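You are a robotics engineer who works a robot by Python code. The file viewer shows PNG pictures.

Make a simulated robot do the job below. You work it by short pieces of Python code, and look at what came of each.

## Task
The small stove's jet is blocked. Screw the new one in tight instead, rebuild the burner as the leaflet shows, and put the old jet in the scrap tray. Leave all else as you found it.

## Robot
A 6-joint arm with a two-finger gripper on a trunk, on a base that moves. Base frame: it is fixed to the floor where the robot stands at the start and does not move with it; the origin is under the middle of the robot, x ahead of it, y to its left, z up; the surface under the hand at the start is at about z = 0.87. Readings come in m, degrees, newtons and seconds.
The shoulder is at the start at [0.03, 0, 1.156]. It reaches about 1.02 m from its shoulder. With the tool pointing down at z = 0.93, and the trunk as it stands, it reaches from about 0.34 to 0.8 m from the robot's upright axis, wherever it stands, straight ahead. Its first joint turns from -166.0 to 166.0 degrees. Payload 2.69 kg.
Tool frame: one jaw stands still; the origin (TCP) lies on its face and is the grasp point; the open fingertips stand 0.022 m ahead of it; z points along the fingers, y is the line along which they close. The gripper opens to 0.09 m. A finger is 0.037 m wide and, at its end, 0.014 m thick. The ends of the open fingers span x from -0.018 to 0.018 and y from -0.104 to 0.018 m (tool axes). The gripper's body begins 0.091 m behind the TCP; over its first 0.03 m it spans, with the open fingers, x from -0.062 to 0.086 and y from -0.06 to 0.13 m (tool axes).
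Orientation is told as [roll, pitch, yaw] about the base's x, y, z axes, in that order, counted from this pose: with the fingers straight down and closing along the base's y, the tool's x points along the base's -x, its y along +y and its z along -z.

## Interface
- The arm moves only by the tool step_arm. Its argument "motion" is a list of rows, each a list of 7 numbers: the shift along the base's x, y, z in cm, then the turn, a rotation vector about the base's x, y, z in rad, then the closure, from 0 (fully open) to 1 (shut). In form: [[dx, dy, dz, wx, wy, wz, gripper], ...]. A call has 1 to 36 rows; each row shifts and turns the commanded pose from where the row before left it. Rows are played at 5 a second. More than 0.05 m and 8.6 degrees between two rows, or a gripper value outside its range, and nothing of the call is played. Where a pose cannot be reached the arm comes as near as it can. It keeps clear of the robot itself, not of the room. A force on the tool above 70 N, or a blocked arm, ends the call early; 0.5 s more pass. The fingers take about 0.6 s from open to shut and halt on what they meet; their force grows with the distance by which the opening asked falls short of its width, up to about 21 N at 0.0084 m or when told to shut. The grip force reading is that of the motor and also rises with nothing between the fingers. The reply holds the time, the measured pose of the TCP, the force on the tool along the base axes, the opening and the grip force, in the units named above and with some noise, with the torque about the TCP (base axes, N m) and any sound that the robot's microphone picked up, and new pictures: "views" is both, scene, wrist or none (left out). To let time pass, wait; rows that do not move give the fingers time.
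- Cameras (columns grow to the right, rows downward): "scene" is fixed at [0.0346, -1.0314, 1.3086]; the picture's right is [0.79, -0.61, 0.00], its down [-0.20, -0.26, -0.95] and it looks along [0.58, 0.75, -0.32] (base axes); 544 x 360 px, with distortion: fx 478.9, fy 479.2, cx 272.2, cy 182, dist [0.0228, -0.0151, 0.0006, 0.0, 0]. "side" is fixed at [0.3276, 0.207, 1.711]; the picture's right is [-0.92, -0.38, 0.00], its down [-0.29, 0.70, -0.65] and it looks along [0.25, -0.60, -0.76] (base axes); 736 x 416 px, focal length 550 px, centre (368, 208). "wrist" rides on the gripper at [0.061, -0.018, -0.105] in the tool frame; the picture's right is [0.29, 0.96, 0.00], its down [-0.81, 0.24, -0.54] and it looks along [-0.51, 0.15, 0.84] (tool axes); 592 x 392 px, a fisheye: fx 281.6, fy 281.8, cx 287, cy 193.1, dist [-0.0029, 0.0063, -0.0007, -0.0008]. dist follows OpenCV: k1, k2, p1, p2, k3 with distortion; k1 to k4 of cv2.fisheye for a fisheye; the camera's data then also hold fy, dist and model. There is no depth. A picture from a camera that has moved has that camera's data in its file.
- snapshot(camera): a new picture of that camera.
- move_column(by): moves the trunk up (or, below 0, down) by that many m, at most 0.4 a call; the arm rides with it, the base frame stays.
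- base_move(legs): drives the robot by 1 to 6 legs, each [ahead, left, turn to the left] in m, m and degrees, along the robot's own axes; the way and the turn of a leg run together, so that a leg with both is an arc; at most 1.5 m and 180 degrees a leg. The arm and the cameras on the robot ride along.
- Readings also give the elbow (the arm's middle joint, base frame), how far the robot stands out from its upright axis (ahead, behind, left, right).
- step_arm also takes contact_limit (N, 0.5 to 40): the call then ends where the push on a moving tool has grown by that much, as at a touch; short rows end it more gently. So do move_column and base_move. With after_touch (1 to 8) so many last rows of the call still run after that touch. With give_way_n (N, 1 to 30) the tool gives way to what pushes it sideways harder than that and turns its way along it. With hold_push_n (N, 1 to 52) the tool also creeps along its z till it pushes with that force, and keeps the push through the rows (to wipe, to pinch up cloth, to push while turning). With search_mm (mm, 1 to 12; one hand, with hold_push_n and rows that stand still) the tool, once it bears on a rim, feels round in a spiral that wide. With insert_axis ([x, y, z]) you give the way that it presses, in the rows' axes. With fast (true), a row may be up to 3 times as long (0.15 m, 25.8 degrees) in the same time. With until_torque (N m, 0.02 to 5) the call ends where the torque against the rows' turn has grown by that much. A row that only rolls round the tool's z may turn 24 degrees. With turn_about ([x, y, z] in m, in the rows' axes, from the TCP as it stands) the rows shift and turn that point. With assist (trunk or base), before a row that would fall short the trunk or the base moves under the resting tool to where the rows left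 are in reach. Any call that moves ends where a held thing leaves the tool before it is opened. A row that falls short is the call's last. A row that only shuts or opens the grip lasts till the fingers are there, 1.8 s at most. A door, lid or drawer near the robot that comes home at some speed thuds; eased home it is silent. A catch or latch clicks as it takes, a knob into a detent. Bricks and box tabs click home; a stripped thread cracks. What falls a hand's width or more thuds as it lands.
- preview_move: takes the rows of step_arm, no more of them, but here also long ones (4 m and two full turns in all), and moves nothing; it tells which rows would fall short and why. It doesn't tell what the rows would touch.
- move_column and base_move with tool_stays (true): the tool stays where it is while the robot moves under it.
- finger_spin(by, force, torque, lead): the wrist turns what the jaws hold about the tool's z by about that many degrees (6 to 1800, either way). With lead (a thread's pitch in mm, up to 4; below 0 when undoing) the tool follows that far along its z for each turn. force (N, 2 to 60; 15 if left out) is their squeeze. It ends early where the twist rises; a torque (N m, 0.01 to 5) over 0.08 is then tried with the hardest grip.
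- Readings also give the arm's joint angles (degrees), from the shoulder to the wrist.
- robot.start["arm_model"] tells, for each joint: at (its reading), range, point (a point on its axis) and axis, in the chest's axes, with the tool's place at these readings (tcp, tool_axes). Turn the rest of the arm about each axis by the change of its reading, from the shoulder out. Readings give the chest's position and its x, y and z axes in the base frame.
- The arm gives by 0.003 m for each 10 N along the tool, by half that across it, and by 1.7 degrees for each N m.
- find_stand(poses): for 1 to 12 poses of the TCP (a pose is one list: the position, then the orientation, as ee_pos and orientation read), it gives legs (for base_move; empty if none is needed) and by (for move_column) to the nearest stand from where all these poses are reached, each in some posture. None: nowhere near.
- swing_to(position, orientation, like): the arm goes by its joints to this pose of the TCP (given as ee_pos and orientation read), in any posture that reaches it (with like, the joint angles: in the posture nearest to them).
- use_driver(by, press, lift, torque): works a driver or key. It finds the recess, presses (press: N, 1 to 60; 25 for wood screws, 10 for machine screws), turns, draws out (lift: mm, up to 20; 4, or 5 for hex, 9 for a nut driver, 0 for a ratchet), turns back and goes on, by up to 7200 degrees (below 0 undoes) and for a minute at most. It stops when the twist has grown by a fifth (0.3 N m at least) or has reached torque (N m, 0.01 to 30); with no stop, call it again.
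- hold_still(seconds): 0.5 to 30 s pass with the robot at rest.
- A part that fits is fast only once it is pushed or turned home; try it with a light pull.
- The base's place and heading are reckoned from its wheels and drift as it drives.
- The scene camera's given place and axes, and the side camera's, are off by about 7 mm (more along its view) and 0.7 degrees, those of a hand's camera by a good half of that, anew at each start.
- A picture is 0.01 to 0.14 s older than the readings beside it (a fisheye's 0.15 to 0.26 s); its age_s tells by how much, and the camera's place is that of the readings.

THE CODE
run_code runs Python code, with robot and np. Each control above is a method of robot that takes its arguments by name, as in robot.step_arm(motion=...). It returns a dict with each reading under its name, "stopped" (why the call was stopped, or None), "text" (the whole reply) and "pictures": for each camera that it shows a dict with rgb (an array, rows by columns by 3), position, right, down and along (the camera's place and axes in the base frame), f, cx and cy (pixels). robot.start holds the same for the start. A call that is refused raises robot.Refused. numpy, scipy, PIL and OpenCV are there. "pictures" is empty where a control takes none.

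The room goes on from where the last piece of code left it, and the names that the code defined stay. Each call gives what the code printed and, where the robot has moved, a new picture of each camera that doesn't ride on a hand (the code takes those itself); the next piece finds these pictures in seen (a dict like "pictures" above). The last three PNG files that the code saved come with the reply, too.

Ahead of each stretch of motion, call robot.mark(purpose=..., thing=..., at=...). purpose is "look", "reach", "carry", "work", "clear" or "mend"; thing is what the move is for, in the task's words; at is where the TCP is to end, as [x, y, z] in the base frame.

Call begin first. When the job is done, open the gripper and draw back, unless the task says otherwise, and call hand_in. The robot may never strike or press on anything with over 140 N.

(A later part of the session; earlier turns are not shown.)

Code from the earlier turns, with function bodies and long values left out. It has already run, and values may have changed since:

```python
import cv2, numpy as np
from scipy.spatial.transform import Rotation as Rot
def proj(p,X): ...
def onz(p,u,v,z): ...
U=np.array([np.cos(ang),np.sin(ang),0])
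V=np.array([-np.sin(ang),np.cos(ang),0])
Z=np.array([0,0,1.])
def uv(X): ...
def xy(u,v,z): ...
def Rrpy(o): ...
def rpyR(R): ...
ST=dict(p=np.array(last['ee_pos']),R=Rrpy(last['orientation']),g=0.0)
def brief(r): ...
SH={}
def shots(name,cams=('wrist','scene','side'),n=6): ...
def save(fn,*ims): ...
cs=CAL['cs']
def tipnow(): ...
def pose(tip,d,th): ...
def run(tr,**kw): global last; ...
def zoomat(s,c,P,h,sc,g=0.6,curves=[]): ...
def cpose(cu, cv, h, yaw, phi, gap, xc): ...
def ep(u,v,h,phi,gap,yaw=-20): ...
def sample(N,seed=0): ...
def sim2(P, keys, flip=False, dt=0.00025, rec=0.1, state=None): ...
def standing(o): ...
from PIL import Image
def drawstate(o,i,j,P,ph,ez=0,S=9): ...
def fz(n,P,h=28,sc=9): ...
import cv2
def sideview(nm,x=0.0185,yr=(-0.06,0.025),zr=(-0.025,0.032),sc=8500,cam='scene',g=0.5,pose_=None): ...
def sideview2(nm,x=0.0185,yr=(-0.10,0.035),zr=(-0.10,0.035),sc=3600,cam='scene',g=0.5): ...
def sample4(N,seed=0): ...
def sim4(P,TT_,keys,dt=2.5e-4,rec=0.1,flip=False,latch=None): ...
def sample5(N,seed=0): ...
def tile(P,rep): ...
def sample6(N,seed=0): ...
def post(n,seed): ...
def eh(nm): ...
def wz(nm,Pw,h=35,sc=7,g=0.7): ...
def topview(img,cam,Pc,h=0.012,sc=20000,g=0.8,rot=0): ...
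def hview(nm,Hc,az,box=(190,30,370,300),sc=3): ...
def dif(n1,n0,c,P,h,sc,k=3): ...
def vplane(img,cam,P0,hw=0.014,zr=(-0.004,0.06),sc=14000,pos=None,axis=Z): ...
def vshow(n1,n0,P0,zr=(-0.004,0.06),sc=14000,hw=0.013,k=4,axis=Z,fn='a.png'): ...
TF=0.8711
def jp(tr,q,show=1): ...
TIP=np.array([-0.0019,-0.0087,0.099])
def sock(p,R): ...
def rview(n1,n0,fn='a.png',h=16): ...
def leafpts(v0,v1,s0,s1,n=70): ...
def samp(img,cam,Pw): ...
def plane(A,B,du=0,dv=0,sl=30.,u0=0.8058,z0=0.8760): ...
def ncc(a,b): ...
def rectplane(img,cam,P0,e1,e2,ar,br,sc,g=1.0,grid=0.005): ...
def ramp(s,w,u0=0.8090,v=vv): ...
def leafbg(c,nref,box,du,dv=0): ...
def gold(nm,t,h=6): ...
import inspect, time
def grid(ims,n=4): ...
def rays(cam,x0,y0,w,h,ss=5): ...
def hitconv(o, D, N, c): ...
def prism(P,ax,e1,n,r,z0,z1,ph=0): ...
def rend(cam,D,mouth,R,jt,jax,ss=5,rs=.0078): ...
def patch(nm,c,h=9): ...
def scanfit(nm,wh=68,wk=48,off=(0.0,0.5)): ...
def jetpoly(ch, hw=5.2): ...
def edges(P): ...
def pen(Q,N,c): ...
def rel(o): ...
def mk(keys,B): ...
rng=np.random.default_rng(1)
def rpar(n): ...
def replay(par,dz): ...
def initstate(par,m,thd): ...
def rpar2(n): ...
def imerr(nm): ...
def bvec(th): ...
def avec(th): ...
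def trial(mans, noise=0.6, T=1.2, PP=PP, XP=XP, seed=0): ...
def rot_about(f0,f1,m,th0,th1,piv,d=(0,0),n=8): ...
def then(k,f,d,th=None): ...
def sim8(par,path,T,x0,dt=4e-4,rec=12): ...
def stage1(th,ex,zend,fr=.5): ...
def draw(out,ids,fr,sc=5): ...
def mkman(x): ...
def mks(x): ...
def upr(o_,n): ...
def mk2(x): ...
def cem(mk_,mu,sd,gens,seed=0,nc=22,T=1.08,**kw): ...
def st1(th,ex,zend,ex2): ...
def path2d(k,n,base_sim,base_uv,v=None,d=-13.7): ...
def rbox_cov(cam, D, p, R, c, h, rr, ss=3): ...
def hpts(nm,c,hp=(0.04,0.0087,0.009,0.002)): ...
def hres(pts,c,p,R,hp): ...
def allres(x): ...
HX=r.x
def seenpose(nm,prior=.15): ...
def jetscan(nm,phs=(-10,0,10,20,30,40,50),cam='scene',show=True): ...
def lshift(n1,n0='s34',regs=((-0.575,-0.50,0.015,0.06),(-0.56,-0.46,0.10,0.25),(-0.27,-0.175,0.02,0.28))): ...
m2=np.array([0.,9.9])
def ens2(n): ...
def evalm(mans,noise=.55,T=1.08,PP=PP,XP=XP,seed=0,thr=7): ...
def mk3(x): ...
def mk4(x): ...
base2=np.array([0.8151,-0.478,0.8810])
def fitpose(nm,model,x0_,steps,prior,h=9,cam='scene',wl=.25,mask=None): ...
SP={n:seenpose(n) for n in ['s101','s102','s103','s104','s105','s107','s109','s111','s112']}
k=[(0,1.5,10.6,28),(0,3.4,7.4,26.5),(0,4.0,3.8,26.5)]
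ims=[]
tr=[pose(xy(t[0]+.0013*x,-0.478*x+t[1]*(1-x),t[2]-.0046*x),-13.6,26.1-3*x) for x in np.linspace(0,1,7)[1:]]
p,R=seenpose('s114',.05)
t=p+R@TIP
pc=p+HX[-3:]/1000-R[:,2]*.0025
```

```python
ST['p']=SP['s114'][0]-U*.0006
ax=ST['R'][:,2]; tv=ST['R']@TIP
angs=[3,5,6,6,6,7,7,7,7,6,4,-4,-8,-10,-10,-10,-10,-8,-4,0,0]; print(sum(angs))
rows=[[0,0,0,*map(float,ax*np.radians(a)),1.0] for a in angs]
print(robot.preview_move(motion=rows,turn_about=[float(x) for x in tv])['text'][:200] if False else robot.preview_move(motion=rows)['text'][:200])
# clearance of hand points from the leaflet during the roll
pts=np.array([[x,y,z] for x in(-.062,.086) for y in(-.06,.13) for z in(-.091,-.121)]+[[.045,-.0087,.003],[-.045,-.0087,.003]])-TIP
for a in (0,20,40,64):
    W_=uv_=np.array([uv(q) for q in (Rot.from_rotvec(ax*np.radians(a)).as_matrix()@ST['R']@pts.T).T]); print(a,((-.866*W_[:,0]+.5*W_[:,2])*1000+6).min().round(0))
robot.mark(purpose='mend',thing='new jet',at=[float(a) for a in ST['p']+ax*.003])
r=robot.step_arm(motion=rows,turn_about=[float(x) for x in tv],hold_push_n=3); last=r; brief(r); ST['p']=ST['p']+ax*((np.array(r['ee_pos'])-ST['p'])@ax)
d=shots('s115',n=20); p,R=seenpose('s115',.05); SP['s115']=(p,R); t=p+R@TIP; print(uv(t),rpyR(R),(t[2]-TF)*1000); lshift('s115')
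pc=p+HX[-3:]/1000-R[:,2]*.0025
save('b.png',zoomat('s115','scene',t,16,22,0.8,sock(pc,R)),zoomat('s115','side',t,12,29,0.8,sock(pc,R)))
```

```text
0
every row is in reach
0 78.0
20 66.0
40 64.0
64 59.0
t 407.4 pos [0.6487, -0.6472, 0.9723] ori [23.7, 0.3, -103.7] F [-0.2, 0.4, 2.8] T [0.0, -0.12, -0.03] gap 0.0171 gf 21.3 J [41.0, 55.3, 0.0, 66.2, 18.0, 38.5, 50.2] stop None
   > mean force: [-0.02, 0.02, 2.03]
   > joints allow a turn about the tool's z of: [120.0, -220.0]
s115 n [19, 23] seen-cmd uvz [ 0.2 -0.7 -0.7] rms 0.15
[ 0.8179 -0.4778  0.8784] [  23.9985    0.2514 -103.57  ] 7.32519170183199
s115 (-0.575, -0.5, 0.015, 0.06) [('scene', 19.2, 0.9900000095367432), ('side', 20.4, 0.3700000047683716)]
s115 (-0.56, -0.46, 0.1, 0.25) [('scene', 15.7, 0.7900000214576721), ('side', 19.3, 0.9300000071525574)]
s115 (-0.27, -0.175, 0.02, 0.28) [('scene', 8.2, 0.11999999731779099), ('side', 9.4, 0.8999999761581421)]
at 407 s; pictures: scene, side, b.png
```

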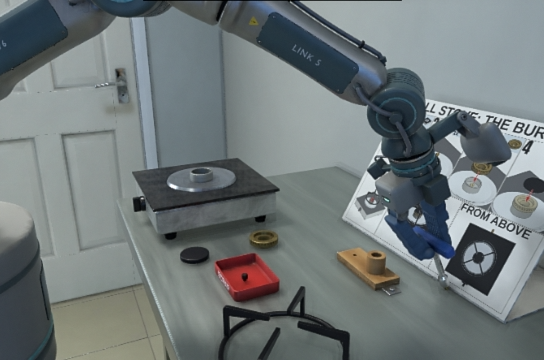

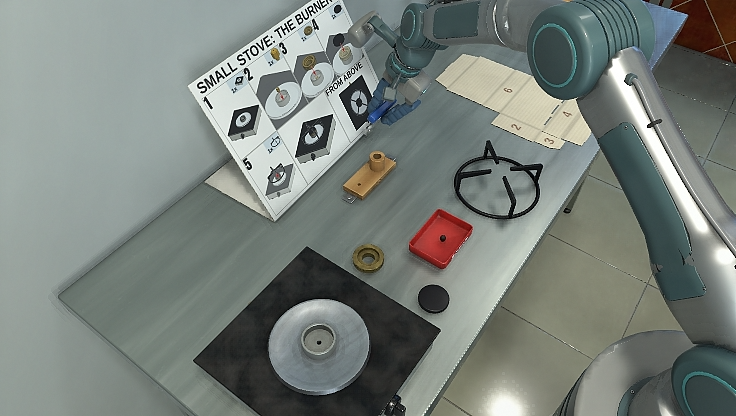

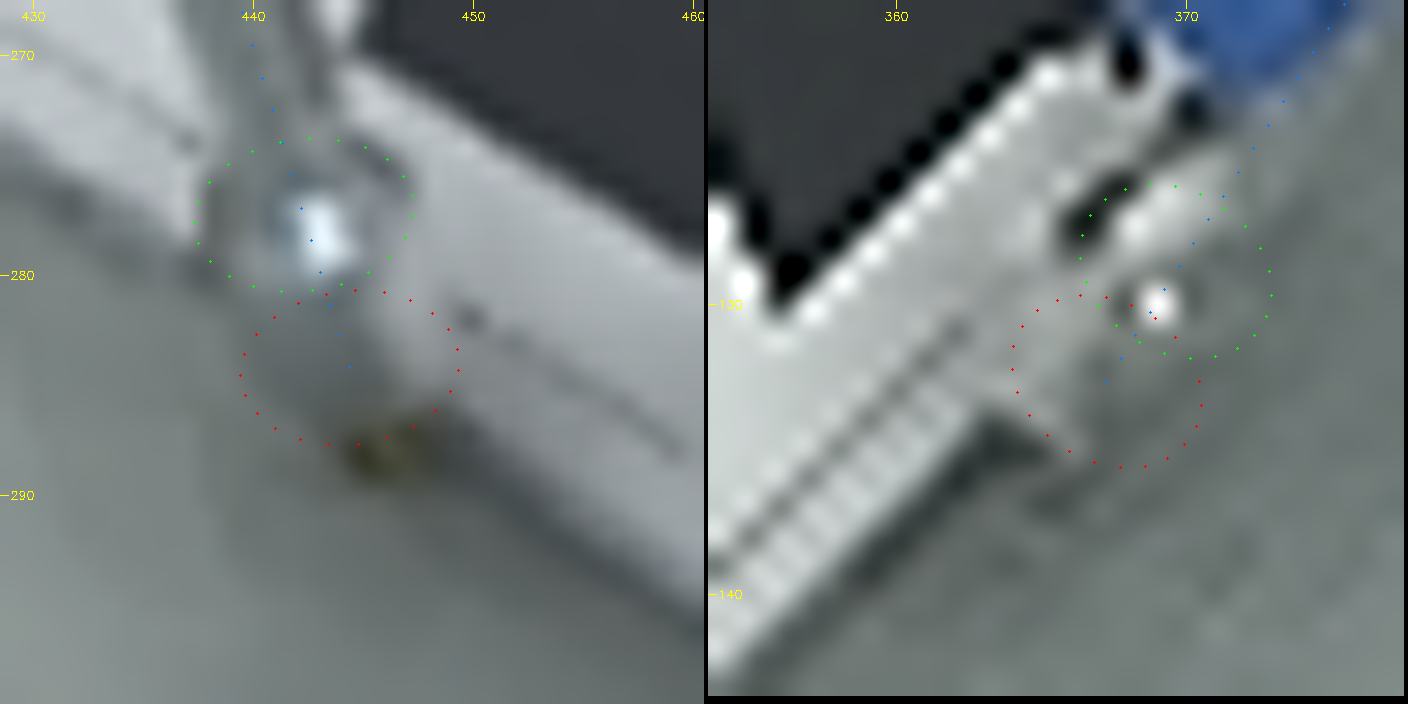

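```python
ims=[];ims2=[]
for nm in ['s103','s104','s105','s109','s111','s112','s113','s114','s115']:
    p,R=SP[nm]; m=p+R@TIP+HX[-3:]/1000
    for c,L_ in (('scene',ims),('side',ims2)):
        q=proj(cs[c],m)[0]; x0,y0=int(round(q[0]))-7,int(round(q[1]))-5; im=SH[nm][c]['rgb'][y0:y0+14,x0:x0+14].astype(float)
        g=im.mean(-1,keepdims=True); bgc=np.array([-4,3,2.])
        a=np.clip((g*1.7+(im-g-bgc)*4),0,255).astype(np.uint8); a=np.ascontiguousarray(cv2.resize(a,None,fx=20,fy=20,interpolation=cv2.INTER_NEAREST))
        for cv_,col in ((sock(p+HX[-3:]/1000-R[:,2]*.0025,R)[0],(255,0,0)),):
            for w in proj(cs[c],cv_): cv2.circle(a,(int((w[0]-x0+.5)*20),int((w[1]-y0+.5)*20)),2,col,-1)
        cv2.putText(a,nm,(3,15),0,.5,(0,0,255),1); L_.append(a)
pad=[np.zeros_like(ims[0])]
Image.fromarray(grid(ims+pad,5)).save('a.png'); Image.fromarray(grid(ims2+pad,5)).save('b.png')
for nm in ['s113','s114','s115']:
    im=SH[nm]['scene']['rgb'].astype(int); print(nm,np.arange(439,453))
    for y in range(284,293): print(y,' '.join('%3d'%a for a in im[y,439:453].mean(1)),' | ',' '.join('%3d'%a for a in (im[y,439:453,0]-im[y,439:453,2])))
```

```text
s113 [439 440 441 442 443 444 445 446 447 448 449 450 451 452]
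284  97  85  79  78  76  75  75  90 114 121 102 116 120 111  |   -7  -8  -7  -9  -9  -9  -9  -8  -8  -8  -8  -9  -9 -10
285  99  90  78  75  72  70  69  75  94 104  94 110 119 118  |   -6  -6  -7  -8  -8  -8  -7  -6  -5  -5  -7  -8  -9 -10
286  97  94  84  74  69  65  64  68  76  72  81 111 119 121  |   -7  -6  -7  -7  -6  -5  -2   0   1   0  -4  -8 -10 -10
287  94  90  91  85  68  61  58  64  62  50  55  81 109 119  |   -6  -6  -6  -6  -3  -1   4   9  11   6  -1  -8  -9 -10
288  93  89  86  84  70  55  40  58  89  49  51  68  85 105  |   -6  -6  -5  -5  -3   1   8  15  16   9   0  -7 -10 -10
289  94  90  82  80  76  68  49  39  63  46  50  57  70  82  |   -7  -7  -6  -5  -4   0   6  11  12   7  -1  -6  -8 -10
290  93  90  85  85  76  73  69  62  58  56  57  52  53  67  |   -7  -6  -6  -5  -6  -3   0   3   4   1  -2  -5  -8  -9
291  93  90  88  89  85  81  78  77  73  64  65  62  57  57  |   -7  -7  -6  -6  -6  -5  -4  -3  -3  -4  -5  -5  -7  -7
292  94  90  90  89  87  86  84  80  79  71  70  70  69  63  |   -7  -7  -7  -6  -6  -7  -6  -5  -5  -5  -6  -6  -6  -6
s114 [439 440 441 442 443 444 445 446 447 448 449 450 451 452]
284  97  85  81  80  77  75  74  85 107 116 105 109 113 109  |   -8  -9  -9  -9  -9  -9  -9  -9  -9 -10 -10 -11 -11 -12
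285  98  89  82  78  73  70  68  72  93 100  92 104 109 114  |   -8  -8  -8  -8  -7  -7  -7  -6  -7  -8  -9 -10 -11 -11
286  95  93  88  78  71  68  65  65  66  64  75  98 110 115  |   -8  -7  -8  -7  -4  -2   0   1   0  -4  -7 -10 -11 -11
287  93  89  89  86  56  46  45  62  37  49  59  68  98 109  |   -7  -7  -6  -5  -1   3   8   9   7   0  -6  -9 -11 -11
288  94  90  85  83  75  55  36  66  38  42  51  61  79  98  |   -7  -7  -7  -5  -1   4  10  12   9   2  -5  -8 -10 -11
289  94  89  85  80  77  70  49  54  49  51  51  54  66  79  |   -8  -7  -7  -5  -4   1   6   8   6   0  -4  -7  -9 -10
290  94  90  90  87  79  76  71  63  62  64  61  58  58  60  |   -8  -8  -7  -7  -6  -4  -1   0   0  -3  -5  -6  -7  -9
291  95  91  91  91  89  86  83  79  74  70  70  70  64  56  |   -7  -8  -8  -8  -7  -6  -6  -4  -5  -5  -6  -6  -7  -8
292  96  92  93  91  89  87  84  83  79  72  70  71  69  64  |   -9  -8  -8  -8  -7  -7  -8  -7  -6  -6  -6  -7  -7  -7
s115 [439 440 441 442 443 444 445 446 447 448 449 450 451 452]
284  97  85  81  80  78  76  76  89 112 122 115 113 116 112  |   -7  -8  -9  -9  -9  -9  -8  -8  -7  -8  -8  -8  -9  -9
285  99  88  79  77  74  71  69  74  94 103 100 109 113 115  |   -7  -7  -8  -8  -8  -8  -7  -6  -6  -6  -7  -8  -9 -10
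286  96  93  84  76  69  67  67  71  78  71  75 103 113 113  |   -7  -8  -7  -7  -7  -4  -2   0   0  -1  -5  -9  -9 -10
287  94  91  91  85  69  61  55  56  44  49  55  64  97 108  |   -7  -6  -7  -6  -3  -1   4   7   7   2  -3  -8 -10  -9
288  94  91  86  84  75  54  34  50  46  43  49  58  73  91  |   -6  -6  -6  -5  -2   3   9  12  10   3  -3  -7  -9  -9
289  94  90  83  80  76  65  42  42  50  47  49  52  61  73  |   -6  -7  -6  -5  -4   1   5   8   7   2  -4  -6  -8  -9
290  94  91  90  86  79  75  70  67  60  62  61  59  57  58  |   -6  -7  -7  -7  -5  -4   0   1   0  -2  -4  -6  -7  -8
291  94  91  92  91  88  86  84  80  73  70  70  70  65  57  |   -6  -7  -7  -7  -7  -6  -5  -4  -5  -4  -5  -6  -6  -7
292  95  92  93  92  89  87  85  83  78  72  70  72  69  65  |   -7  -7  -7  -7  -7  -7  -6  -6  -5  -6  -6  -6  -5  -6
at 407 s; pictures: a.png, b.png
```

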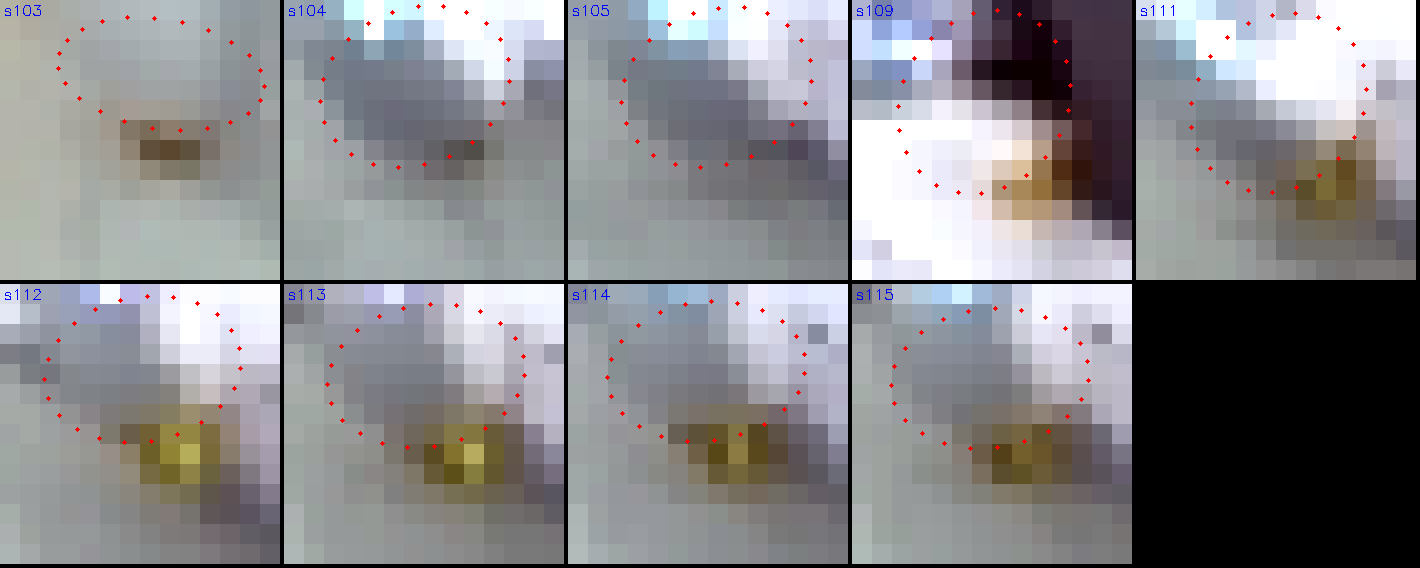

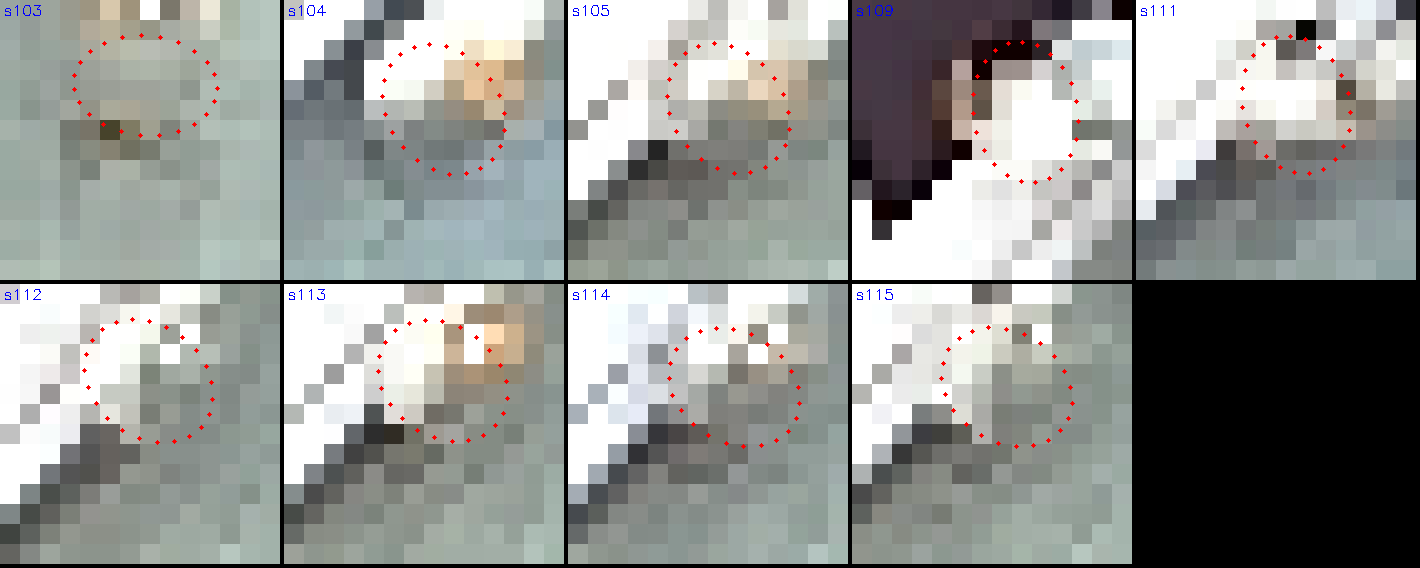

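```python
def tipfit(nm,z0=.8,hexph=0):
    out=[]
    for ph0 in ((0,0),(2,0),(0,-2),(-2,0),(2,-2)):
        def model(x,m,R):
            a=R[:,2]; b=U*R[2,2]-Z*(R[:,2]@U); mm=m-a*x[0]/1000
            top=mm-a*x[1]/1000; jax=a+b*x[2]/13.3+V*x[3]/13.3; jax/=np.linalg.norm(jax); return mm,top+jax*.0133,jax,.0078
        m=SP[nm][0]+SP[nm][1]@TIP+HX[-3:]/1000; R=SP[nm][1]
        def low(x): _,jt,jax,_=model(x,m,R); return (jt[2]-TF)*1000-2.5*np.hypot(*jax[:2])
        r,I=fitpose(nm,model,np.array([2.5,4,*ph0,50,40.]),[.25,.25,.25,.25,1,1],lambda x:[(x[0]-2.5)/.4,(low(x)-z0)/(.3 if nm>'s112' or nm<'s106' else 30),(x[4]-45)/12,(x[5]-35)/12])
        out.append((r.cost,r.x,low(r.x),I))
    out.sort(key=lambda o:o[0]); print(nm,'cost %.1f'%out[0][0],'short,depth,down,v,wh,wk',out[0][1].round(1),'low %.1f'%out[0][2]); return out[0][3]
save('a.png',*[tipfit(n) for n in ['s103','s104','s111','s112','s113','s114','s115']])
for nm,px in (('s103',(387.6,305.6)),('s113',(446.8,288.6)),('s114',(446.0,288.5)),('s115',(445.9,288.7))):
    m=SP[nm][0]+SP[nm][1]@TIP+HX[-3:]/1000; a=SP[nm][1][:,2]; zt=TF+.0013
    print(nm,'tip seen',uv(onz(cs['scene'],*px,zt)).round(4),'axis on table',uv(m+a*(zt-m[2])/a[2]).round(4))
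```

```text
s103 cost 74.4 short,depth,down,v,wh,wk [ 2.5  4.4  6.8 -3.8 35.5  7.7] low -0.1
s104 cost 52.4 short,depth,down,v,wh,wk [ 2.3  6.1 -0.2  0.3 45.  32.9] low 0.8
s111 cost 38.0 short,depth,down,v,wh,wk [ 2.6  2.2  3.1 -0.8 40.6 28.3] low 0.7
s112 cost 20.6 short,depth,down,v,wh,wk [ 2.9  3.9  1.7 -3.4 54.  31.9] low 3.8
s113 cost 25.2 short,depth,down,v,wh,wk [ 2.7  4.1  1.  -3.2 46.9 29.5] low 0.9
s114 cost 26.9 short,depth,down,v,wh,wk [ 2.7  4.7  1.2 -2.2 49.3 31.6] low 0.7
s115 cost 20.0 short,depth,down,v,wh,wk [ 2.9  4.4  0.6 -2.7 49.2 24.6] low 0.7
s103 tip seen [ 0.7004 -0.48    0.8724] axis on table [ 0.7009 -0.4785  0.8724]
s113 tip seen [ 0.8193 -0.4801  0.8724] axis on table [ 0.8193 -0.4785  0.8724]
s114 tip seen [ 0.8183 -0.4793  0.8724] axis on table [ 0.8195 -0.4772  0.8724]
s115 tip seen [ 0.8178 -0.4797  0.8724] axis on table [ 0.8188 -0.4779  0.8724]
at 407 s; pictures: a.png
```

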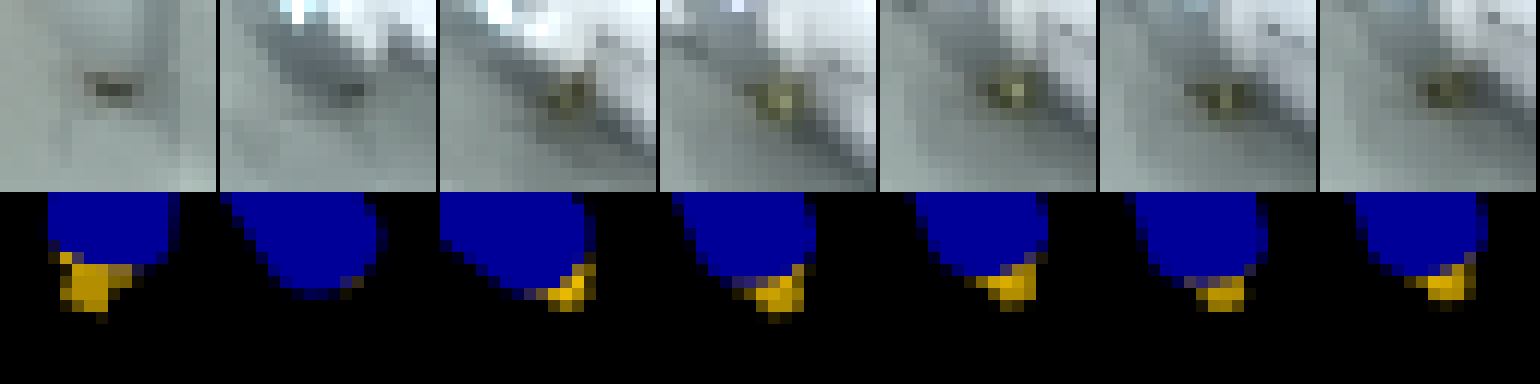

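```python
for nm in ['s104','s105']:
    p,R=SP[nm]; q=proj(cs['scene'],p+R@TIP+HX[-3:]/1000)[0]; x0,y0=int(q[0])-6,int(q[1])-1; im=SH[nm]['scene']['rgb'].astype(int); print(nm,q.round(1),np.arange(x0,x0+14))
    for y in range(y0,y0+9): print(y,' '.join('%3d'%a for a in im[y,x0:x0+14].mean(1)),' | ',' '.join('%3d'%a for a in (im[y,x0:x0+14,0]-im[y,x0:x0+14,2])))
for nm in SH:
    d=SH[nm]; r=d.get('r')
    if r is None or 'cmd' not in d or not (0.015<r['finger_gap']<0.02): continue
    p,R=d['cmd']; t=p+R@TIP; te=np.array(r['ee_pos'])+Rrpy(r['orientation'])@TIP
    print(nm,r['t'],'uv',uv(t)[:2].round(4),'z %.4f ee %.4f'%(t[2],te[2]),'tilt %.0f yaw %.0f'%(np.degrees(np.arccos(-R[2,2])),rpyR(R)[2]),'F',r['wrist_force'],'stop' if r['stopped'] else '')
```

```text
83  86  |   -7  -7  -8  -8  -7  -8  -7  -6  -5  -4  -5  -7  -7  -8
294 103 102  99  93  88  84  79  78  77  78  85  89  87  87  |   -7  -7  -7  -7  -8  -8  -7  -6  -7  -6  -6  -7  -8  -8
295  99  99 100 105 101  97  93  90  82  84  90  92  90  88  |   -7  -8  -8  -8  -8  -8  -8  -8  -8  -8  -8  -8  -8  -8
296  96  97  97 100 103 102  99  97  93  86  88  94  92  90  |   -8  -8  -8  -8  -9  -8  -8  -8  -8  -8  -8  -9  -8  -8
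s105 [437.5 287.7] [431 432 433 434 435 436 437 438 439 440 441 442 443 444]
286  93  78  74  74  74  75  81 104 124 128 114 113 119 112  |   -9 -10 -10 -11 -12 -13 -11 -10 -10 -10 -10 -11 -12 -11
287 100  89  74  70  70  70  70  75 101 120 121 112 119 126  |   -9  -8 -10 -10 -10 -11 -11 -10 -10 -10 -10 -11 -12 -12
288  99  96  77  70  67  66  65  64  78 100 107 108 120 131  |   -8  -8  -8  -9  -9 -10 -10 -10  -9 -10 -10 -11 -11 -13
289  97  97  89  74  67  64  63  60  67  71  63  80 115 132  |   -8  -7  -8  -8  -8  -9  -9  -9  -9  -9  -9 -10 -12 -13
290  98  92  89  86  77  67  68  60  53  52  47  58  89 117  |   -8  -7  -8  -7  -8  -9  -8  -7  -7  -8  -8 -10 -10 -12
291  94  94  88  87  84  73  70  69  64  64  58  55  66  79  |   -8  -8  -8  -8  -7  -7  -7  -7  -6  -7  -7  -9 -10 -12
292  92  92  87  84  81  73  69  67  65  64  61  60  59  67  |   -8  -7  -8  -7  -7  -7  -7  -7  -7  -6  -7  -8  -9 -11
293  91  92  91  89  86  84  81  74  71  70  73  72  64  62  |   -8  -8  -7  -8  -8  -8  -7  -7  -8  -7  -7  -8  -9  -9
294  91  91  91  92  92  90  88  85  83  77  75  76  72  67  |   -8  -9  -8  -8  -9  -8  -8  -8  -7  -8  -7  -8  -8  -9
s20 68.9 uv [ 0.7336 -0.3975] z 0.8845 ee 0.8841 tilt 0 yaw 76 F [-0.7, -0.1, -0.9] 
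s21 71.9 uv [ 0.7338 -0.3971] z 0.9444 ee 0.9447 tilt 0 yaw 76 F [0.3, -0.2, -1.5] 
s22 77.2 uv [0.5473 0.0131] z 0.9770 ee 0.9767 tilt 0 yaw 85 F [-0.1, 0.3, -1.4] 
code239:8: RuntimeWarning: invalid value encountered in arccos
  print(nm,r['t'],'uv',uv(t)[:2].round(4),'z %.4f ee %.4f'%(t[2],te[2]),'tilt %.0f yaw %.0f'%(np.degrees(np.arccos(-R[2,2])),rpyR(R)[2]),'F',r['wrist_force'],'stop' if r['stopped'] else '')
s23 104.0 uv [0.5472 0.0134] z 0.9725 ee 0.9575 tilt nan yaw 85 F [1.8, 0.5, -0.7] stop
s24 107.4 uv [0.5491 0.0112] z 0.9555 ee 0.9570 tilt 0 yaw -22 F [2.8, 0.7, 2.2] 
s25 109.7 uv [0.5488 0.0122] z 0.9555 ee 0.9564 tilt 0 yaw 18 F [0.7, -0.5, 1.2] 
s26 114.1 uv [0.5464 0.0116] z 0.9710 ee 0.9692 tilt 0 yaw 168 F [0.0, 0.6, -0.8] 
s27 117.7 uv [0.5471 0.0102] z 0.9710 ee 0.9706 tilt 0 yaw -136 F [0.4, -0.1, -1.1] 
c2a 125.0 uv [0.5464 0.0112] z 0.9730 ee 0.9713 tilt 0 yaw 168 F [-0.2, -0.3, -0.5] 
s28 135.8 uv [0.5464 0.0112] z 0.9750 ee 0.9741 tilt nan yaw 168 F [-0.8, -0.1, -0.6] 
k4 146.3 uv [0.5464 0.0112] z 0.9760 ee 0.9749 tilt 0 yaw 168 F [1.3, 0.6, -0.4] 
k5 157.1 uv [0.5464 0.0112] z 0.9770 ee 0.9763 tilt 0 yaw 168 F [-0.3, -0.1, -0.3] 
k6 167.9 uv [0.5464 0.0112] z 0.9780 ee 0.9766 tilt 0 yaw 168 F [-1.3, 0.5, -0.5] 
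k7 178.7 uv [0.5464 0.0112] z 0.9790 ee 0.9782 tilt 0 yaw 168 F [0.1, 1.1, -0.2] 
s29 180.0 uv [ 0.5469 -0.0047] z 0.9890 ee 0.9870 tilt 0 yaw 168 F [0.0, 0.7, 0.3] 
k8 191.0 uv [0.5462 0.0109] z 0.9830 ee 0.9821 tilt 0 yaw 168 F [-0.3, -0.3, -1.0] 
s30 197.6 uv [0.5503 0.0368] z 0.9640 ee 0.9582 tilt 30 yaw -16 F [0.1, -0.3, -1.9] stop
s31 200.3 uv [0.5479 0.0163] z 0.9633 ee 0.9634 tilt 16 yaw -16 F [0.0, -0.3, -0.9] 
s32 202.8 uv [0.5502 0.0215] z 0.9624 ee 0.9619 tilt 35 yaw -16 F [0.6, 0.1, -0.7] stop
s33 206.6 uv [0.5498 0.026 ] z 0.9652 ee 0.9646 tilt 63 yaw -16 F [-0.7, -0.2, -0.2] 
s34 211.1 uv [0.5497 0.0222] z 1.0216 ee 1.0211 tilt 93 yaw -16 F [-0.9, -0.2, -1.3] 
s35 220.5 uv [ 0.5205 -0.3235] z 0.8918 ee 0.8894 tilt 35 yaw -70 F [-0.1, -0.1, -1.3] 
s36 223.1 uv [ 0.5205 -0.3235] z 0.8930 ee 0.8919 tilt 0 yaw -70 F [0.5, -0.4, -0.6] 
s37 226.7 uv [ 0.7426 -0.3447] z 0.9120 ee 0.9109 tilt 0 yaw -139 F [0.1, -0.4, -0.6] 
s38 230.3 uv [ 0.7325 -0.3365] z 0.8859 ee 0.8854 tilt 0 yaw -164 F [-0.2, 0.7, -0.3] stop
s39 234.0 uv [ 0.7368 -0.3404] z 0.8891 ee 0.8866 tilt 16 yaw -139 F [-0.7, 3.3, 1.7] 
s40 235.7 uv [ 0.7372 -0.3399] z 0.8926 ee 0.8927 tilt 16 yaw -139 F [-0.3, -0.3, -0.2] 
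s41 239.6 uv [ 0.7128 -0.3861] z 0.8920 ee 0.8922 tilt 39 yaw -139 F [0.0, -0.2, -0.5] 
s42 239.6 uv [ 0.7128 -0.3861] z 0.8920 ee 0.8922 tilt 39 yaw -139 F [0.0, -0.2, -0.5] 
s43 243.8 uv [ 0.712  -0.3897] z 0.8929 ee 0.8894 tilt 33 yaw -98 F [-0.2, -0.5, -1.3] 
s44 246.6 uv [ 0.7115 -0.4003] z 0.8921 ee 0.8943 tilt 53 yaw -100 F [-2.5, 0.7, -0.9] 
s45 251.4 uv [ 0.7067 -0.4003] z 0.9898 ee 0.9915 tilt 93 yaw -101 F [-0.1, -0.5, -0.7] 
s46 255.4 uv [ 0.7342 -0.4005] z 0.9250 ee 0.9234 tilt 0 yaw -78 F [0.0, 0.6, -0.7] 
s47 256.8 uv [ 0.7358 -0.4002] z 0.9167 ee 0.9163 tilt 0 yaw -78 F [0.4, 0.7, 0.2] stop
s48 258.2 uv [ 0.7358 -0.4002] z 0.9164 ee 0.9162 tilt 0 yaw -78 F [-0.1, 0.4, -0.1] stop
s49 267.2 uv [ 0.7358 -0.4002] z 0.9164 ee 0.8857 tilt 0 yaw -78 F [-0.6, 0.1, 1.0] stop
s50 274.5 uv [ 0.6987 -0.3928] z 0.8164 ee 0.8161 tilt 17 yaw -92 F [1.4, -0.4, -0.1] 
s51 277.5 uv [ 0.6869 -0.3801] z 0.8143 ee 0.8139 tilt 16 yaw -14 F [0.9, -0.5, 0.6] 
s52 279.8 uv [ 0.6901 -0.3813] z 0.8012 ee 0.8011 tilt 16 yaw -14 F [0.0, 0.1, 0.3] stop
s53 281.6 uv [ 0.6896 -0.3817] z 0.8003 ee 0.8005 tilt 16 yaw -18 F [0.5, 0.1, 0.7] stop
s54 282.6 uv [ 0.6893 -0.3813] z 0.7973 ee 0.7968 tilt 16 yaw -18 F [0.3, -0.4, 0.1] 
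s57 287.4 uv [ 0.6901 -0.3788] z 0.8001 ee 0.8006 tilt 20 yaw -18 F [0.1, 0.0, 0.6] 
s58 290.1 uv [ 0.6852 -0.4052] z 0.7969 ee 0.7958 tilt 10 yaw -30 F [0.1, 0.2, 0.0] 
s59 292.7 uv [ 0.678  -0.4516] z 0.7971 ee 0.7972 tilt 10 yaw -28 F [-0.6, 0.6, 0.8] 
s63 303.7 uv [ 0.7057 -0.4458] z 0.8001 ee 0.7997 tilt 15 yaw -20 F [0.6, -0.3, 0.3] 
s64 305.5 uv [ 0.7055 -0.4458] z 0.7998 ee 0.7918 tilt 15 yaw -20 F [-4.1, -2.2, 8.5] 
s67 310.5 uv [ 0.7055 -0.4484] z 0.7985 ee 0.7953 tilt 15 yaw -20 F [0.1, 0.3, -0.1] 
s71 316.1 uv [ 0.7016 -0.4474] z 0.7965 ee 0.7969 tilt 15 yaw -20 F [-0.2, -0.2, -0.7] 
s74 328.9 uv [ 0.7011 -0.4462] z 0.7965 ee 0.7968 tilt 14 yaw -16 F [-0.1, 0.1, -0.1] 
s81 343.0 uv [ 0.7024 -0.4491] z 0.7960 ee 0.7948 tilt 15 yaw -18 F [0.4, 1.0, 1.0] 
s87 352.5 uv [ 0.703  -0.4582] z 0.7960 ee 0.7951 tilt 15 yaw -18 F [-1.0, 0.6, -0.7] 
s96 371.6 uv [ 0.7344 -0.3998] z 0.8843 ee 0.8834 tilt 0 yaw -76 F [0.5, -0.5, 0.5] 
s97 374.4 uv [ 0.7347 -0.3997] z 0.9341 ee 0.9326 tilt 0 yaw -77 F [0.0, -0.2, -1.3] 
s98 377.4 uv [ 0.7038 -0.4786] z 0.8945 ee 0.8946 tilt 0 yaw -106 F [0.0, 0.3, -0.2] 
s99 378.9 uv [ 0.7038 -0.4773] z 0.8871 ee 0.8870 tilt 0 yaw -106 F [-0.1, 0.5, -1.0] 
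s100 379.9 uv [ 0.7051 -0.4773] z 0.8861 ee 0.8865 tilt 0 yaw -106 F [0.4, 0.9, -0.6] 
s101 380.5 uv [ 0.7051 -0.4773] z 0.8848 ee 0.8845 tilt 0 yaw -106 F [-0.2, -0.9, -1.2] 
s102 381.6 uv [ 0.7034 -0.4776] z 0.8851 ee 0.8848 tilt 0 yaw -106 F [-0.3, -0.4, 0.2] 
s103 383.0 uv [ 0.7036 -0.4776] z 0.8763 ee 0.8774 tilt 0 yaw -106 F [0.1, -0.9, -1.5] 
s104 386.8 uv [ 0.79  -0.478] z 0.8776 ee 0.8769 tilt 35 yaw -104 F [-0.9, -0.5, -1.1] 
s105 389.6 uv [ 0.8038 -0.478 ] z 0.8775 ee 0.8754 tilt 35 yaw -104 F [-0.7, -0.6, -0.7] 
s106 393.1 uv [ 0.8201 -0.478 ] z 0.9039 ee 0.9036 tilt 55 yaw -104 F [-0.1, 0.5, -0.6] 
s107 393.1 uv [ 0.8201 -0.478 ] z 0.9039 ee 0.9036 tilt 55 yaw -104 F [-0.1, 0.5, -0.6] 
s108 394.3 uv [ 0.8221 -0.478 ] z 0.8996 ee 0.8987 tilt 55 yaw -104 F [0.7, 0.4, 0.2] 
s109 394.3 uv [ 0.8221 -0.478 ] z 0.8996 ee 0.8987 tilt 55 yaw -104 F [0.7, 0.4, 0.2] 
s110 397.3 uv [ 0.8147 -0.478 ] z 0.8816 ee 0.8794 tilt 50 yaw -104 F [0.7, 0.0, -1.3] 
s111 397.3 uv [ 0.8147 -0.478 ] z 0.8816 ee 0.8794 tilt 50 yaw -104 F [0.7, 0.0, -1.3] 
s112 399.7 uv [ 0.8166 -0.478 ] z 0.8817 ee 0.8826 tilt 28 yaw -104 F [-0.7, 0.3, -0.5] 
s113 401.4 uv [ 0.8165 -0.4781] z 0.8786 ee 0.8781 tilt 26 yaw -103 F [-1.8, 1.3, -0.5] stop
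s114 403.1 uv [ 0.8174 -0.4768] z 0.8780 ee 0.8777 tilt 24 yaw -104 F [-0.5, -0.4, 1.7] stop
s115 407.4 uv [ 0.8177 -0.4771] z 0.8792 ee 0.8781 tilt 24 yaw -104 F [-0.2, 0.4, 2.8]
at 407 s; pictures: none, as the robot has not moved
```

```python
def ens3(n):
    P=[];X=[]
    for _ in range(n):
        p=dict(W=rng.uniform(11.0,12.0),ch=rng.choice([0.02,0.5,1.0]),mus=rng.choice([0.15,0.22,0.3,0.45,0.7,1.0]),muc=(m:=rng.uniform(.25,1.0)),mut=m,dep=rng.uniform(6.4,7.6),tc=float(rng.choice([.02,.02,.5])),eh=rng.uniform(3,4.6))
        pr=13.3-p['dep']; zm=pr*np.cos(np.radians(24))+2.75*np.sin(np.radians(24))+.1; p['mz']=zm-7.3+.3
        p['u0']=6.1+rng.uniform(-.7,1.2)+(p['eh']-3.5)*.577; X.append([*(np.array([0,zm])+avec(24)*(pr-8.02)),np.radians(24)]); P.append(p)
    return P,np.array(X)
P8,X8=ens3(150)
def rs(s,w): return (6.7+s*.5-w*.866,4.6+s*.866+w*.5)
def climb(b): return [(0,0,7.0,24),(.25,0,6.6,45),(.4,*rs(10,6.85-b*.3),52),(.55,*rs(25,6.85-b*.55),59),(1,*rs(60,6.85-b),68)]
g_,b_,c,F,o3=evalm([climb(b) for b in (0,1,2,3,4)],T=1.44,PP=P8,XP=X8,seed=1,thr=8.3,noise=.55)
Rr=np.array([np.array(rel(o)).T for o in o3]).reshape(len(o3),5,150,3)
for k in range(5): print(k,'ok',((Rr[-1,k,:,0]<8.3)&(Rr[-1,k,:,2]<22)).mean().round(2),'lost',b_[k].mean().round(2),'card',c[k].mean().round(1),'max p',np.percentile(Rr[:,k,:,0].max(0),[50,90,97]).round(1),'end',np.median(Rr[-1,k],0).round(1))
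Image.fromarray(draw(o3,[300,301,302,303],[0,2,4,5,6,8,10,14,18],5)).save('a.png')
```

```text
0 ok 0.76 lost 0.44 card 1.5 max p [7.8 8.9 9.2] end [6.6 3.2 7.9]
1 ok 0.79 lost 0.43 card 2.1 max p [7.7 8.9 9.2] end [6.4 3.2 7.4]
2 ok 0.75 lost 0.43 card 3.0 max p [7.7 8.8 9.1] end [6.3 3.2 7.5]
3 ok 0.75 lost 0.43 card 3.9 max p [7.6 8.7 9.1] end [6.1 3.3 7.2]
4 ok 0.73 lost 0.44 card 4.9 max p [7.6 8.7 9.1] end [5.9 3.1 7.7]
at 407 s; pictures: a.png
```

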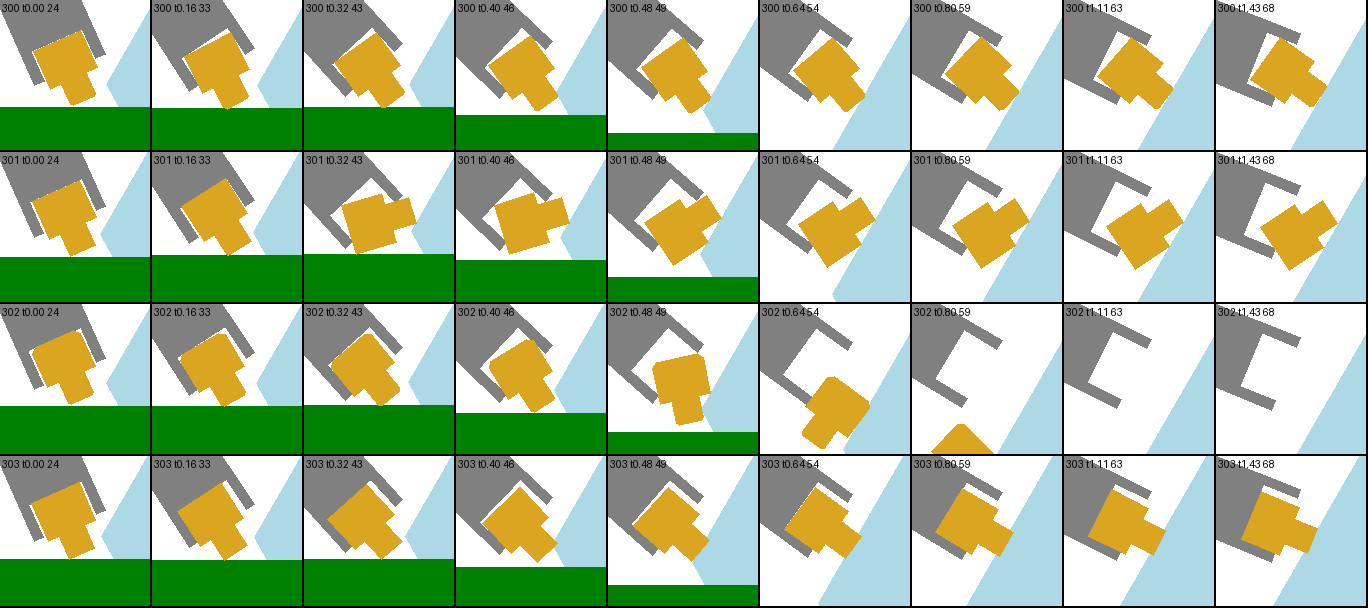

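```python
def rp9(n): return [dict(W=rng.uniform(10.7,12.2),ch=rng.choice([0.02,0.5,1.0]),mus=float(np.exp(rng.uniform(np.log(.15),np.log(1.1)))),muc=rng.uniform(.25,1.0),mut=rng.uniform(.25,1.0),dep=rng.uniform(6.3,9.6),tc=float(rng.choice([.02,.02,.5])),eh=rng.uniform(2.8,4.8),u0=6.7+rng.normal(0,.7),mz=rng.normal(0,.4)) for _ in range(n)]
# u in mm from 0.800
RK=[(0,-8,6.1,35),(1,-4,6.1,35),(3,3.3,6.1,35),(7,20.6,32.3,54.6),(7.3,20.6,32.3,54.6),(8.7,21.8,29,54.6),(9,21.8,29,54.6),(9.4,22.3,27.2,54.6),(10.5,19.3,19.2,50),(11.8,15.1,9.9,50),(12,15.1,9.9,50),(12.5,14.2,11.3,44),(13.2,15.6,12,36),(13.9,17,11,28),(14,17,11,28),(14.9,17.9,8,26),(15,17.9,8,26),(15.5,19,6.4,24),(16,18.2,6.6,24)]
def replay9(P):
    K=np.array(RK,float); K[:,0]*=.135; mz=np.array([p['mz'] for p in P]); B=len(P)
    path=lambda t:np.stack([np.full(B,np.interp(t,K[:,0],K[:,1])),np.interp(t,K[:,0],K[:,2])+mz+max(0,1-t/.1)*1.2,np.full(B,np.interp(t,K[:,0],K[:,3]))],1)
    X=np.array([[*(np.array([-8,7.3+p['mz']])+avec(35)*(min(13.3-p['dep']+.3,7)-8.02)),np.radians(35)] for p in P])
    return sim8(P,path,16*.135,X,rec=16)
def feats(o,P):
    u00=np.array([p['u0'] for p in P]); f={}
    for nm,i in (('105',3),('107',7),('109',9),('111',12),('112',14),('113',15),('115',16)):
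        a=rel(o[i]); x=o[i][1]; low=x[:,1]-8.02*np.cos(x[:,2])-2.75*abs(np.sin(x[:,2])); f[nm]=np.c_[a[0],a[1],a[2],o[i][3]-u00,low,o[i][2][:,1]]
    return f
t0=time.time(); P9=rp9(2400); FE=[]; 
for k in range(0,2400,600): FE.append(feats(replay9(P9[k:k+600]),P9[k:k+600]))
FE={n:np.vstack([f[n] for f in FE]) for n in FE[0]}; print(time.time()-t0)
obs={'107':(8.3,4.3,6.2),'109':(8.0,4.0,10.0),'111':(8.2,3.0,13.3),'112':(7.5,.8,15.0),'113':(7.2,.5,17.0),'115':(6.8,.8,17.3)}
chi=sum(((FE[n][:,0]-o[0])/1.1)**2+((FE[n][:,1]-o[1])/1.3)**2+((FE[n][:,3]+.8-o[2])/1.3)**2 for n,o in obs.items())+((FE['112'][:,4]-2.2)/1.3)**2+((FE['115'][:,5]-7.3)/.5)**2
oo=np.argsort(chi)
for i in oo[:25]: p=P9[i]; print('%5.1f W%.1f ch%.1f dep%.1f mus%.2f muc%.2f mut%.2f eh%.1f'%(chi[i],p['W'],p['ch'],p['dep'],p['mus'],p['muc'],p['mut'],p['eh']),' | '.join('%.1f %.1f %.0f c%.1f'%tuple(FE[n][i,:4]) for n in ('107','109','111','112','115')))
print('kept in at 107:',(np.hypot(FE['107'][:,0],FE['107'][:,1])<12).mean())
```

```text
166.61887621879578
 11.3 W11.4 ch1.0 dep6.6 mus0.74 muc0.66 mut0.57 eh3.7 6.8 4.6 28 c6.9 | 6.8 4.4 28 c10.1 | 6.7 3.0 19 c13.1 | 7.0 1.4 9 c14.0 | 6.6 -0.1 -0 c17.4
 11.6 W12.1 ch0.0 dep6.5 mus0.19 muc0.97 mut0.85 eh4.5 7.4 4.0 32 c6.9 | 7.6 2.3 23 c9.4 | 7.5 0.7 14 c13.8 | 7.6 1.4 17 c14.0 | 7.5 1.6 19 c15.8
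 11.6 W11.8 ch0.0 dep7.0 mus0.27 muc0.62 mut0.49 eh3.4 6.9 4.0 32 c6.5 | 7.1 2.6 25 c9.1 | 7.1 1.5 18 c13.3 | 7.1 1.5 18 c14.4 | 7.1 2.3 22 c16.6
 12.9 W11.0 ch0.0 dep6.5 mus0.18 muc0.72 mut0.74 eh3.8 7.4 3.6 29 c6.4 | 7.5 2.3 22 c9.0 | 7.5 1.6 18 c13.1 | 7.5 1.6 18 c14.1 | 7.3 2.8 25 c15.7
 14.1 W11.4 ch0.5 dep6.6 mus0.81 muc0.59 mut0.35 eh4.4 6.9 4.9 30 c6.8 | 7.0 4.6 28 c9.8 | 7.4 0.5 -0 c13.9 | 7.6 2.0 11 c14.1 | 6.6 0.4 -1 c15.4
 14.5 W11.0 ch0.0 dep6.4 mus0.30 muc0.78 mut0.79 eh3.3 7.6 3.5 28 c7.2 | 7.7 2.7 24 c9.6 | 7.7 2.3 22 c13.8 | 7.7 1.8 19 c14.8 | 7.5 3.0 26 c16.4
 14.8 W11.6 ch0.0 dep7.1 mus0.55 muc0.96 mut0.58 eh4.1 6.8 3.6 30 c5.9 | 7.0 2.9 26 c8.0 | 7.0 1.4 18 c12.2 | 6.9 1.3 17 c13.8 | 7.0 2.5 23 c15.4
 15.0 W12.0 ch0.0 dep7.3 mus0.58 muc0.95 mut0.89 eh3.4 6.6 4.1 33 c6.8 | 6.7 3.1 28 c9.1 | 6.7 0.6 14 c13.2 | 6.8 1.2 17 c14.9 | 6.9 1.5 19 c16.9
 15.4 W11.8 ch0.0 dep7.3 mus0.22 muc0.61 mut0.34 eh4.7 6.6 4.1 34 c7.1 | 6.9 2.7 25 c9.8 | 6.8 1.1 17 c13.9 | 6.9 1.7 19 c14.4 | 6.7 2.3 23 c17.1
 15.4 W11.3 ch0.0 dep6.3 mus0.42 muc0.92 mut0.44 eh4.5 7.7 3.4 28 c7.8 | 7.8 2.8 25 c9.9 | 7.8 2.0 21 c14.0 | 7.7 1.7 19 c14.7 | 7.7 2.5 23 c16.7
 15.6 W11.3 ch0.5 dep6.3 mus0.88 muc0.37 mut0.34 eh4.5 7.7 3.1 18 c7.3 | 7.9 2.9 17 c10.2 | 6.9 -0.6 -1 c13.2 | 7.1 0.9 4 c14.2 | 6.8 0.2 -1 c15.9
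 16.2 W12.2 ch0.0 dep6.7 mus0.57 muc0.36 mut0.53 eh4.5 7.2 3.9 31 c6.9 | 7.2 3.9 32 c10.0 | 7.3 3.5 30 c13.5 | 7.3 3.7 31 c13.5 | 7.2 2.6 25 c16.3
 17.6 W10.8 ch0.0 dep7.1 mus0.82 muc0.44 mut0.48 eh3.5 7.0 3.3 27 c6.4 | 7.0 3.1 26 c9.5 | 7.0 2.9 25 c13.7 | 7.0 2.8 24 c13.7 | 6.9 2.9 26 c16.5
 18.0 W11.8 ch0.0 dep7.5 mus0.29 muc0.90 mut0.84 eh4.1 6.3 4.3 35 c5.8 | 6.6 2.8 26 c8.4 | 6.5 0.8 15 c13.0 | 6.7 1.5 18 c13.7 | 6.6 0.8 15 c16.0
 18.0 W10.9 ch0.0 dep6.9 mus0.35 muc0.78 mut0.93 eh3.3 7.1 3.4 28 c7.1 | 7.1 3.4 28 c9.3 | 7.1 3.1 27 c13.5 | 7.2 3.0 25 c13.7 | 7.1 2.9 25 c16.7
 18.9 W11.8 ch0.0 dep6.6 mus0.49 muc0.29 mut0.71 eh4.7 8.0 4.0 23 c6.8 | 7.4 1.7 11 c8.9 | 6.7 -0.4 -0 c12.1 | 7.1 1.1 5 c13.1 | 6.7 0.4 1 c15.2
 19.8 W11.9 ch0.0 dep6.9 mus0.92 muc0.38 mut0.65 eh4.4 6.9 5.2 28 c7.2 | 6.9 3.8 20 c9.7 | 6.4 -0.8 -0 c13.5 | 6.4 0.8 0 c14.3 | 6.5 0.4 2 c16.1
 19.9 W10.7 ch0.0 dep7.6 mus0.27 muc0.64 mut0.86 eh3.9 6.4 3.7 31 c6.9 | 6.5 2.9 26 c9.2 | 6.5 2.7 25 c13.5 | 6.5 2.3 22 c14.3 | 6.6 2.6 24 c16.9
 19.9 W11.5 ch0.0 dep6.4 mus0.89 muc0.58 mut0.37 eh3.3 8.0 3.3 19 c7.0 | 7.5 1.5 9 c9.3 | 7.2 -1.2 -5 c12.7 | 6.9 0.6 0 c13.5 | 7.0 0.2 3 c16.1
 20.1 W11.9 ch0.0 dep7.6 mus0.24 muc0.75 mut0.91 eh4.1 6.2 4.3 36 c6.1 | 6.5 2.7 26 c8.8 | 6.4 0.6 14 c12.9 | 6.6 2.3 23 c13.8 | 6.5 0.6 14 c16.3
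 20.3 W12.0 ch0.0 dep6.3 mus0.16 muc0.97 mut0.75 eh3.7 7.6 3.8 31 c8.0 | 7.8 2.2 22 c10.7 | 7.6 0.6 14 c14.8 | 7.8 1.6 19 c15.6 | 7.7 1.7 19 c17.3
 20.5 W11.6 ch0.0 dep7.7 mus0.53 muc0.82 mut0.53 eh4.7 6.2 4.0 33 c7.1 | 6.4 2.9 27 c9.5 | 6.4 1.3 18 c13.7 | 6.4 1.1 16 c14.7 | 6.3 2.5 25 c16.9
 20.6 W11.3 ch1.0 dep6.4 mus1.04 muc0.39 mut0.99 eh4.3 7.4 2.9 18 c6.7 | 7.3 1.2 8 c9.2 | 6.8 -0.6 -1 c12.8 | 6.9 0.5 -0 c13.8 | 6.8 0.2 1 c16.0
 20.7 W11.3 ch0.0 dep6.4 mus0.60 muc0.37 mut0.89 eh3.5 7.9 2.8 16 c6.2 | 7.2 0.7 5 c8.3 | 6.8 -0.2 -0 c12.1 | 7.1 1.0 4 c13.1 | 6.8 0.4 1 c15.1
 20.7 W12.0 ch0.0 dep6.4 mus0.23 muc0.83 mut0.80 eh4.4 7.6 3.8 31 c7.9 | 7.8 2.3 23 c10.4 | 7.6 0.7 14 c15.0 | 7.7 1.3 17 c15.7 | 7.7 2.3 22 c17.5
kept in at 107: 0.7741666666666667
at 407 s; pictures: none, as the robot has not moved
```

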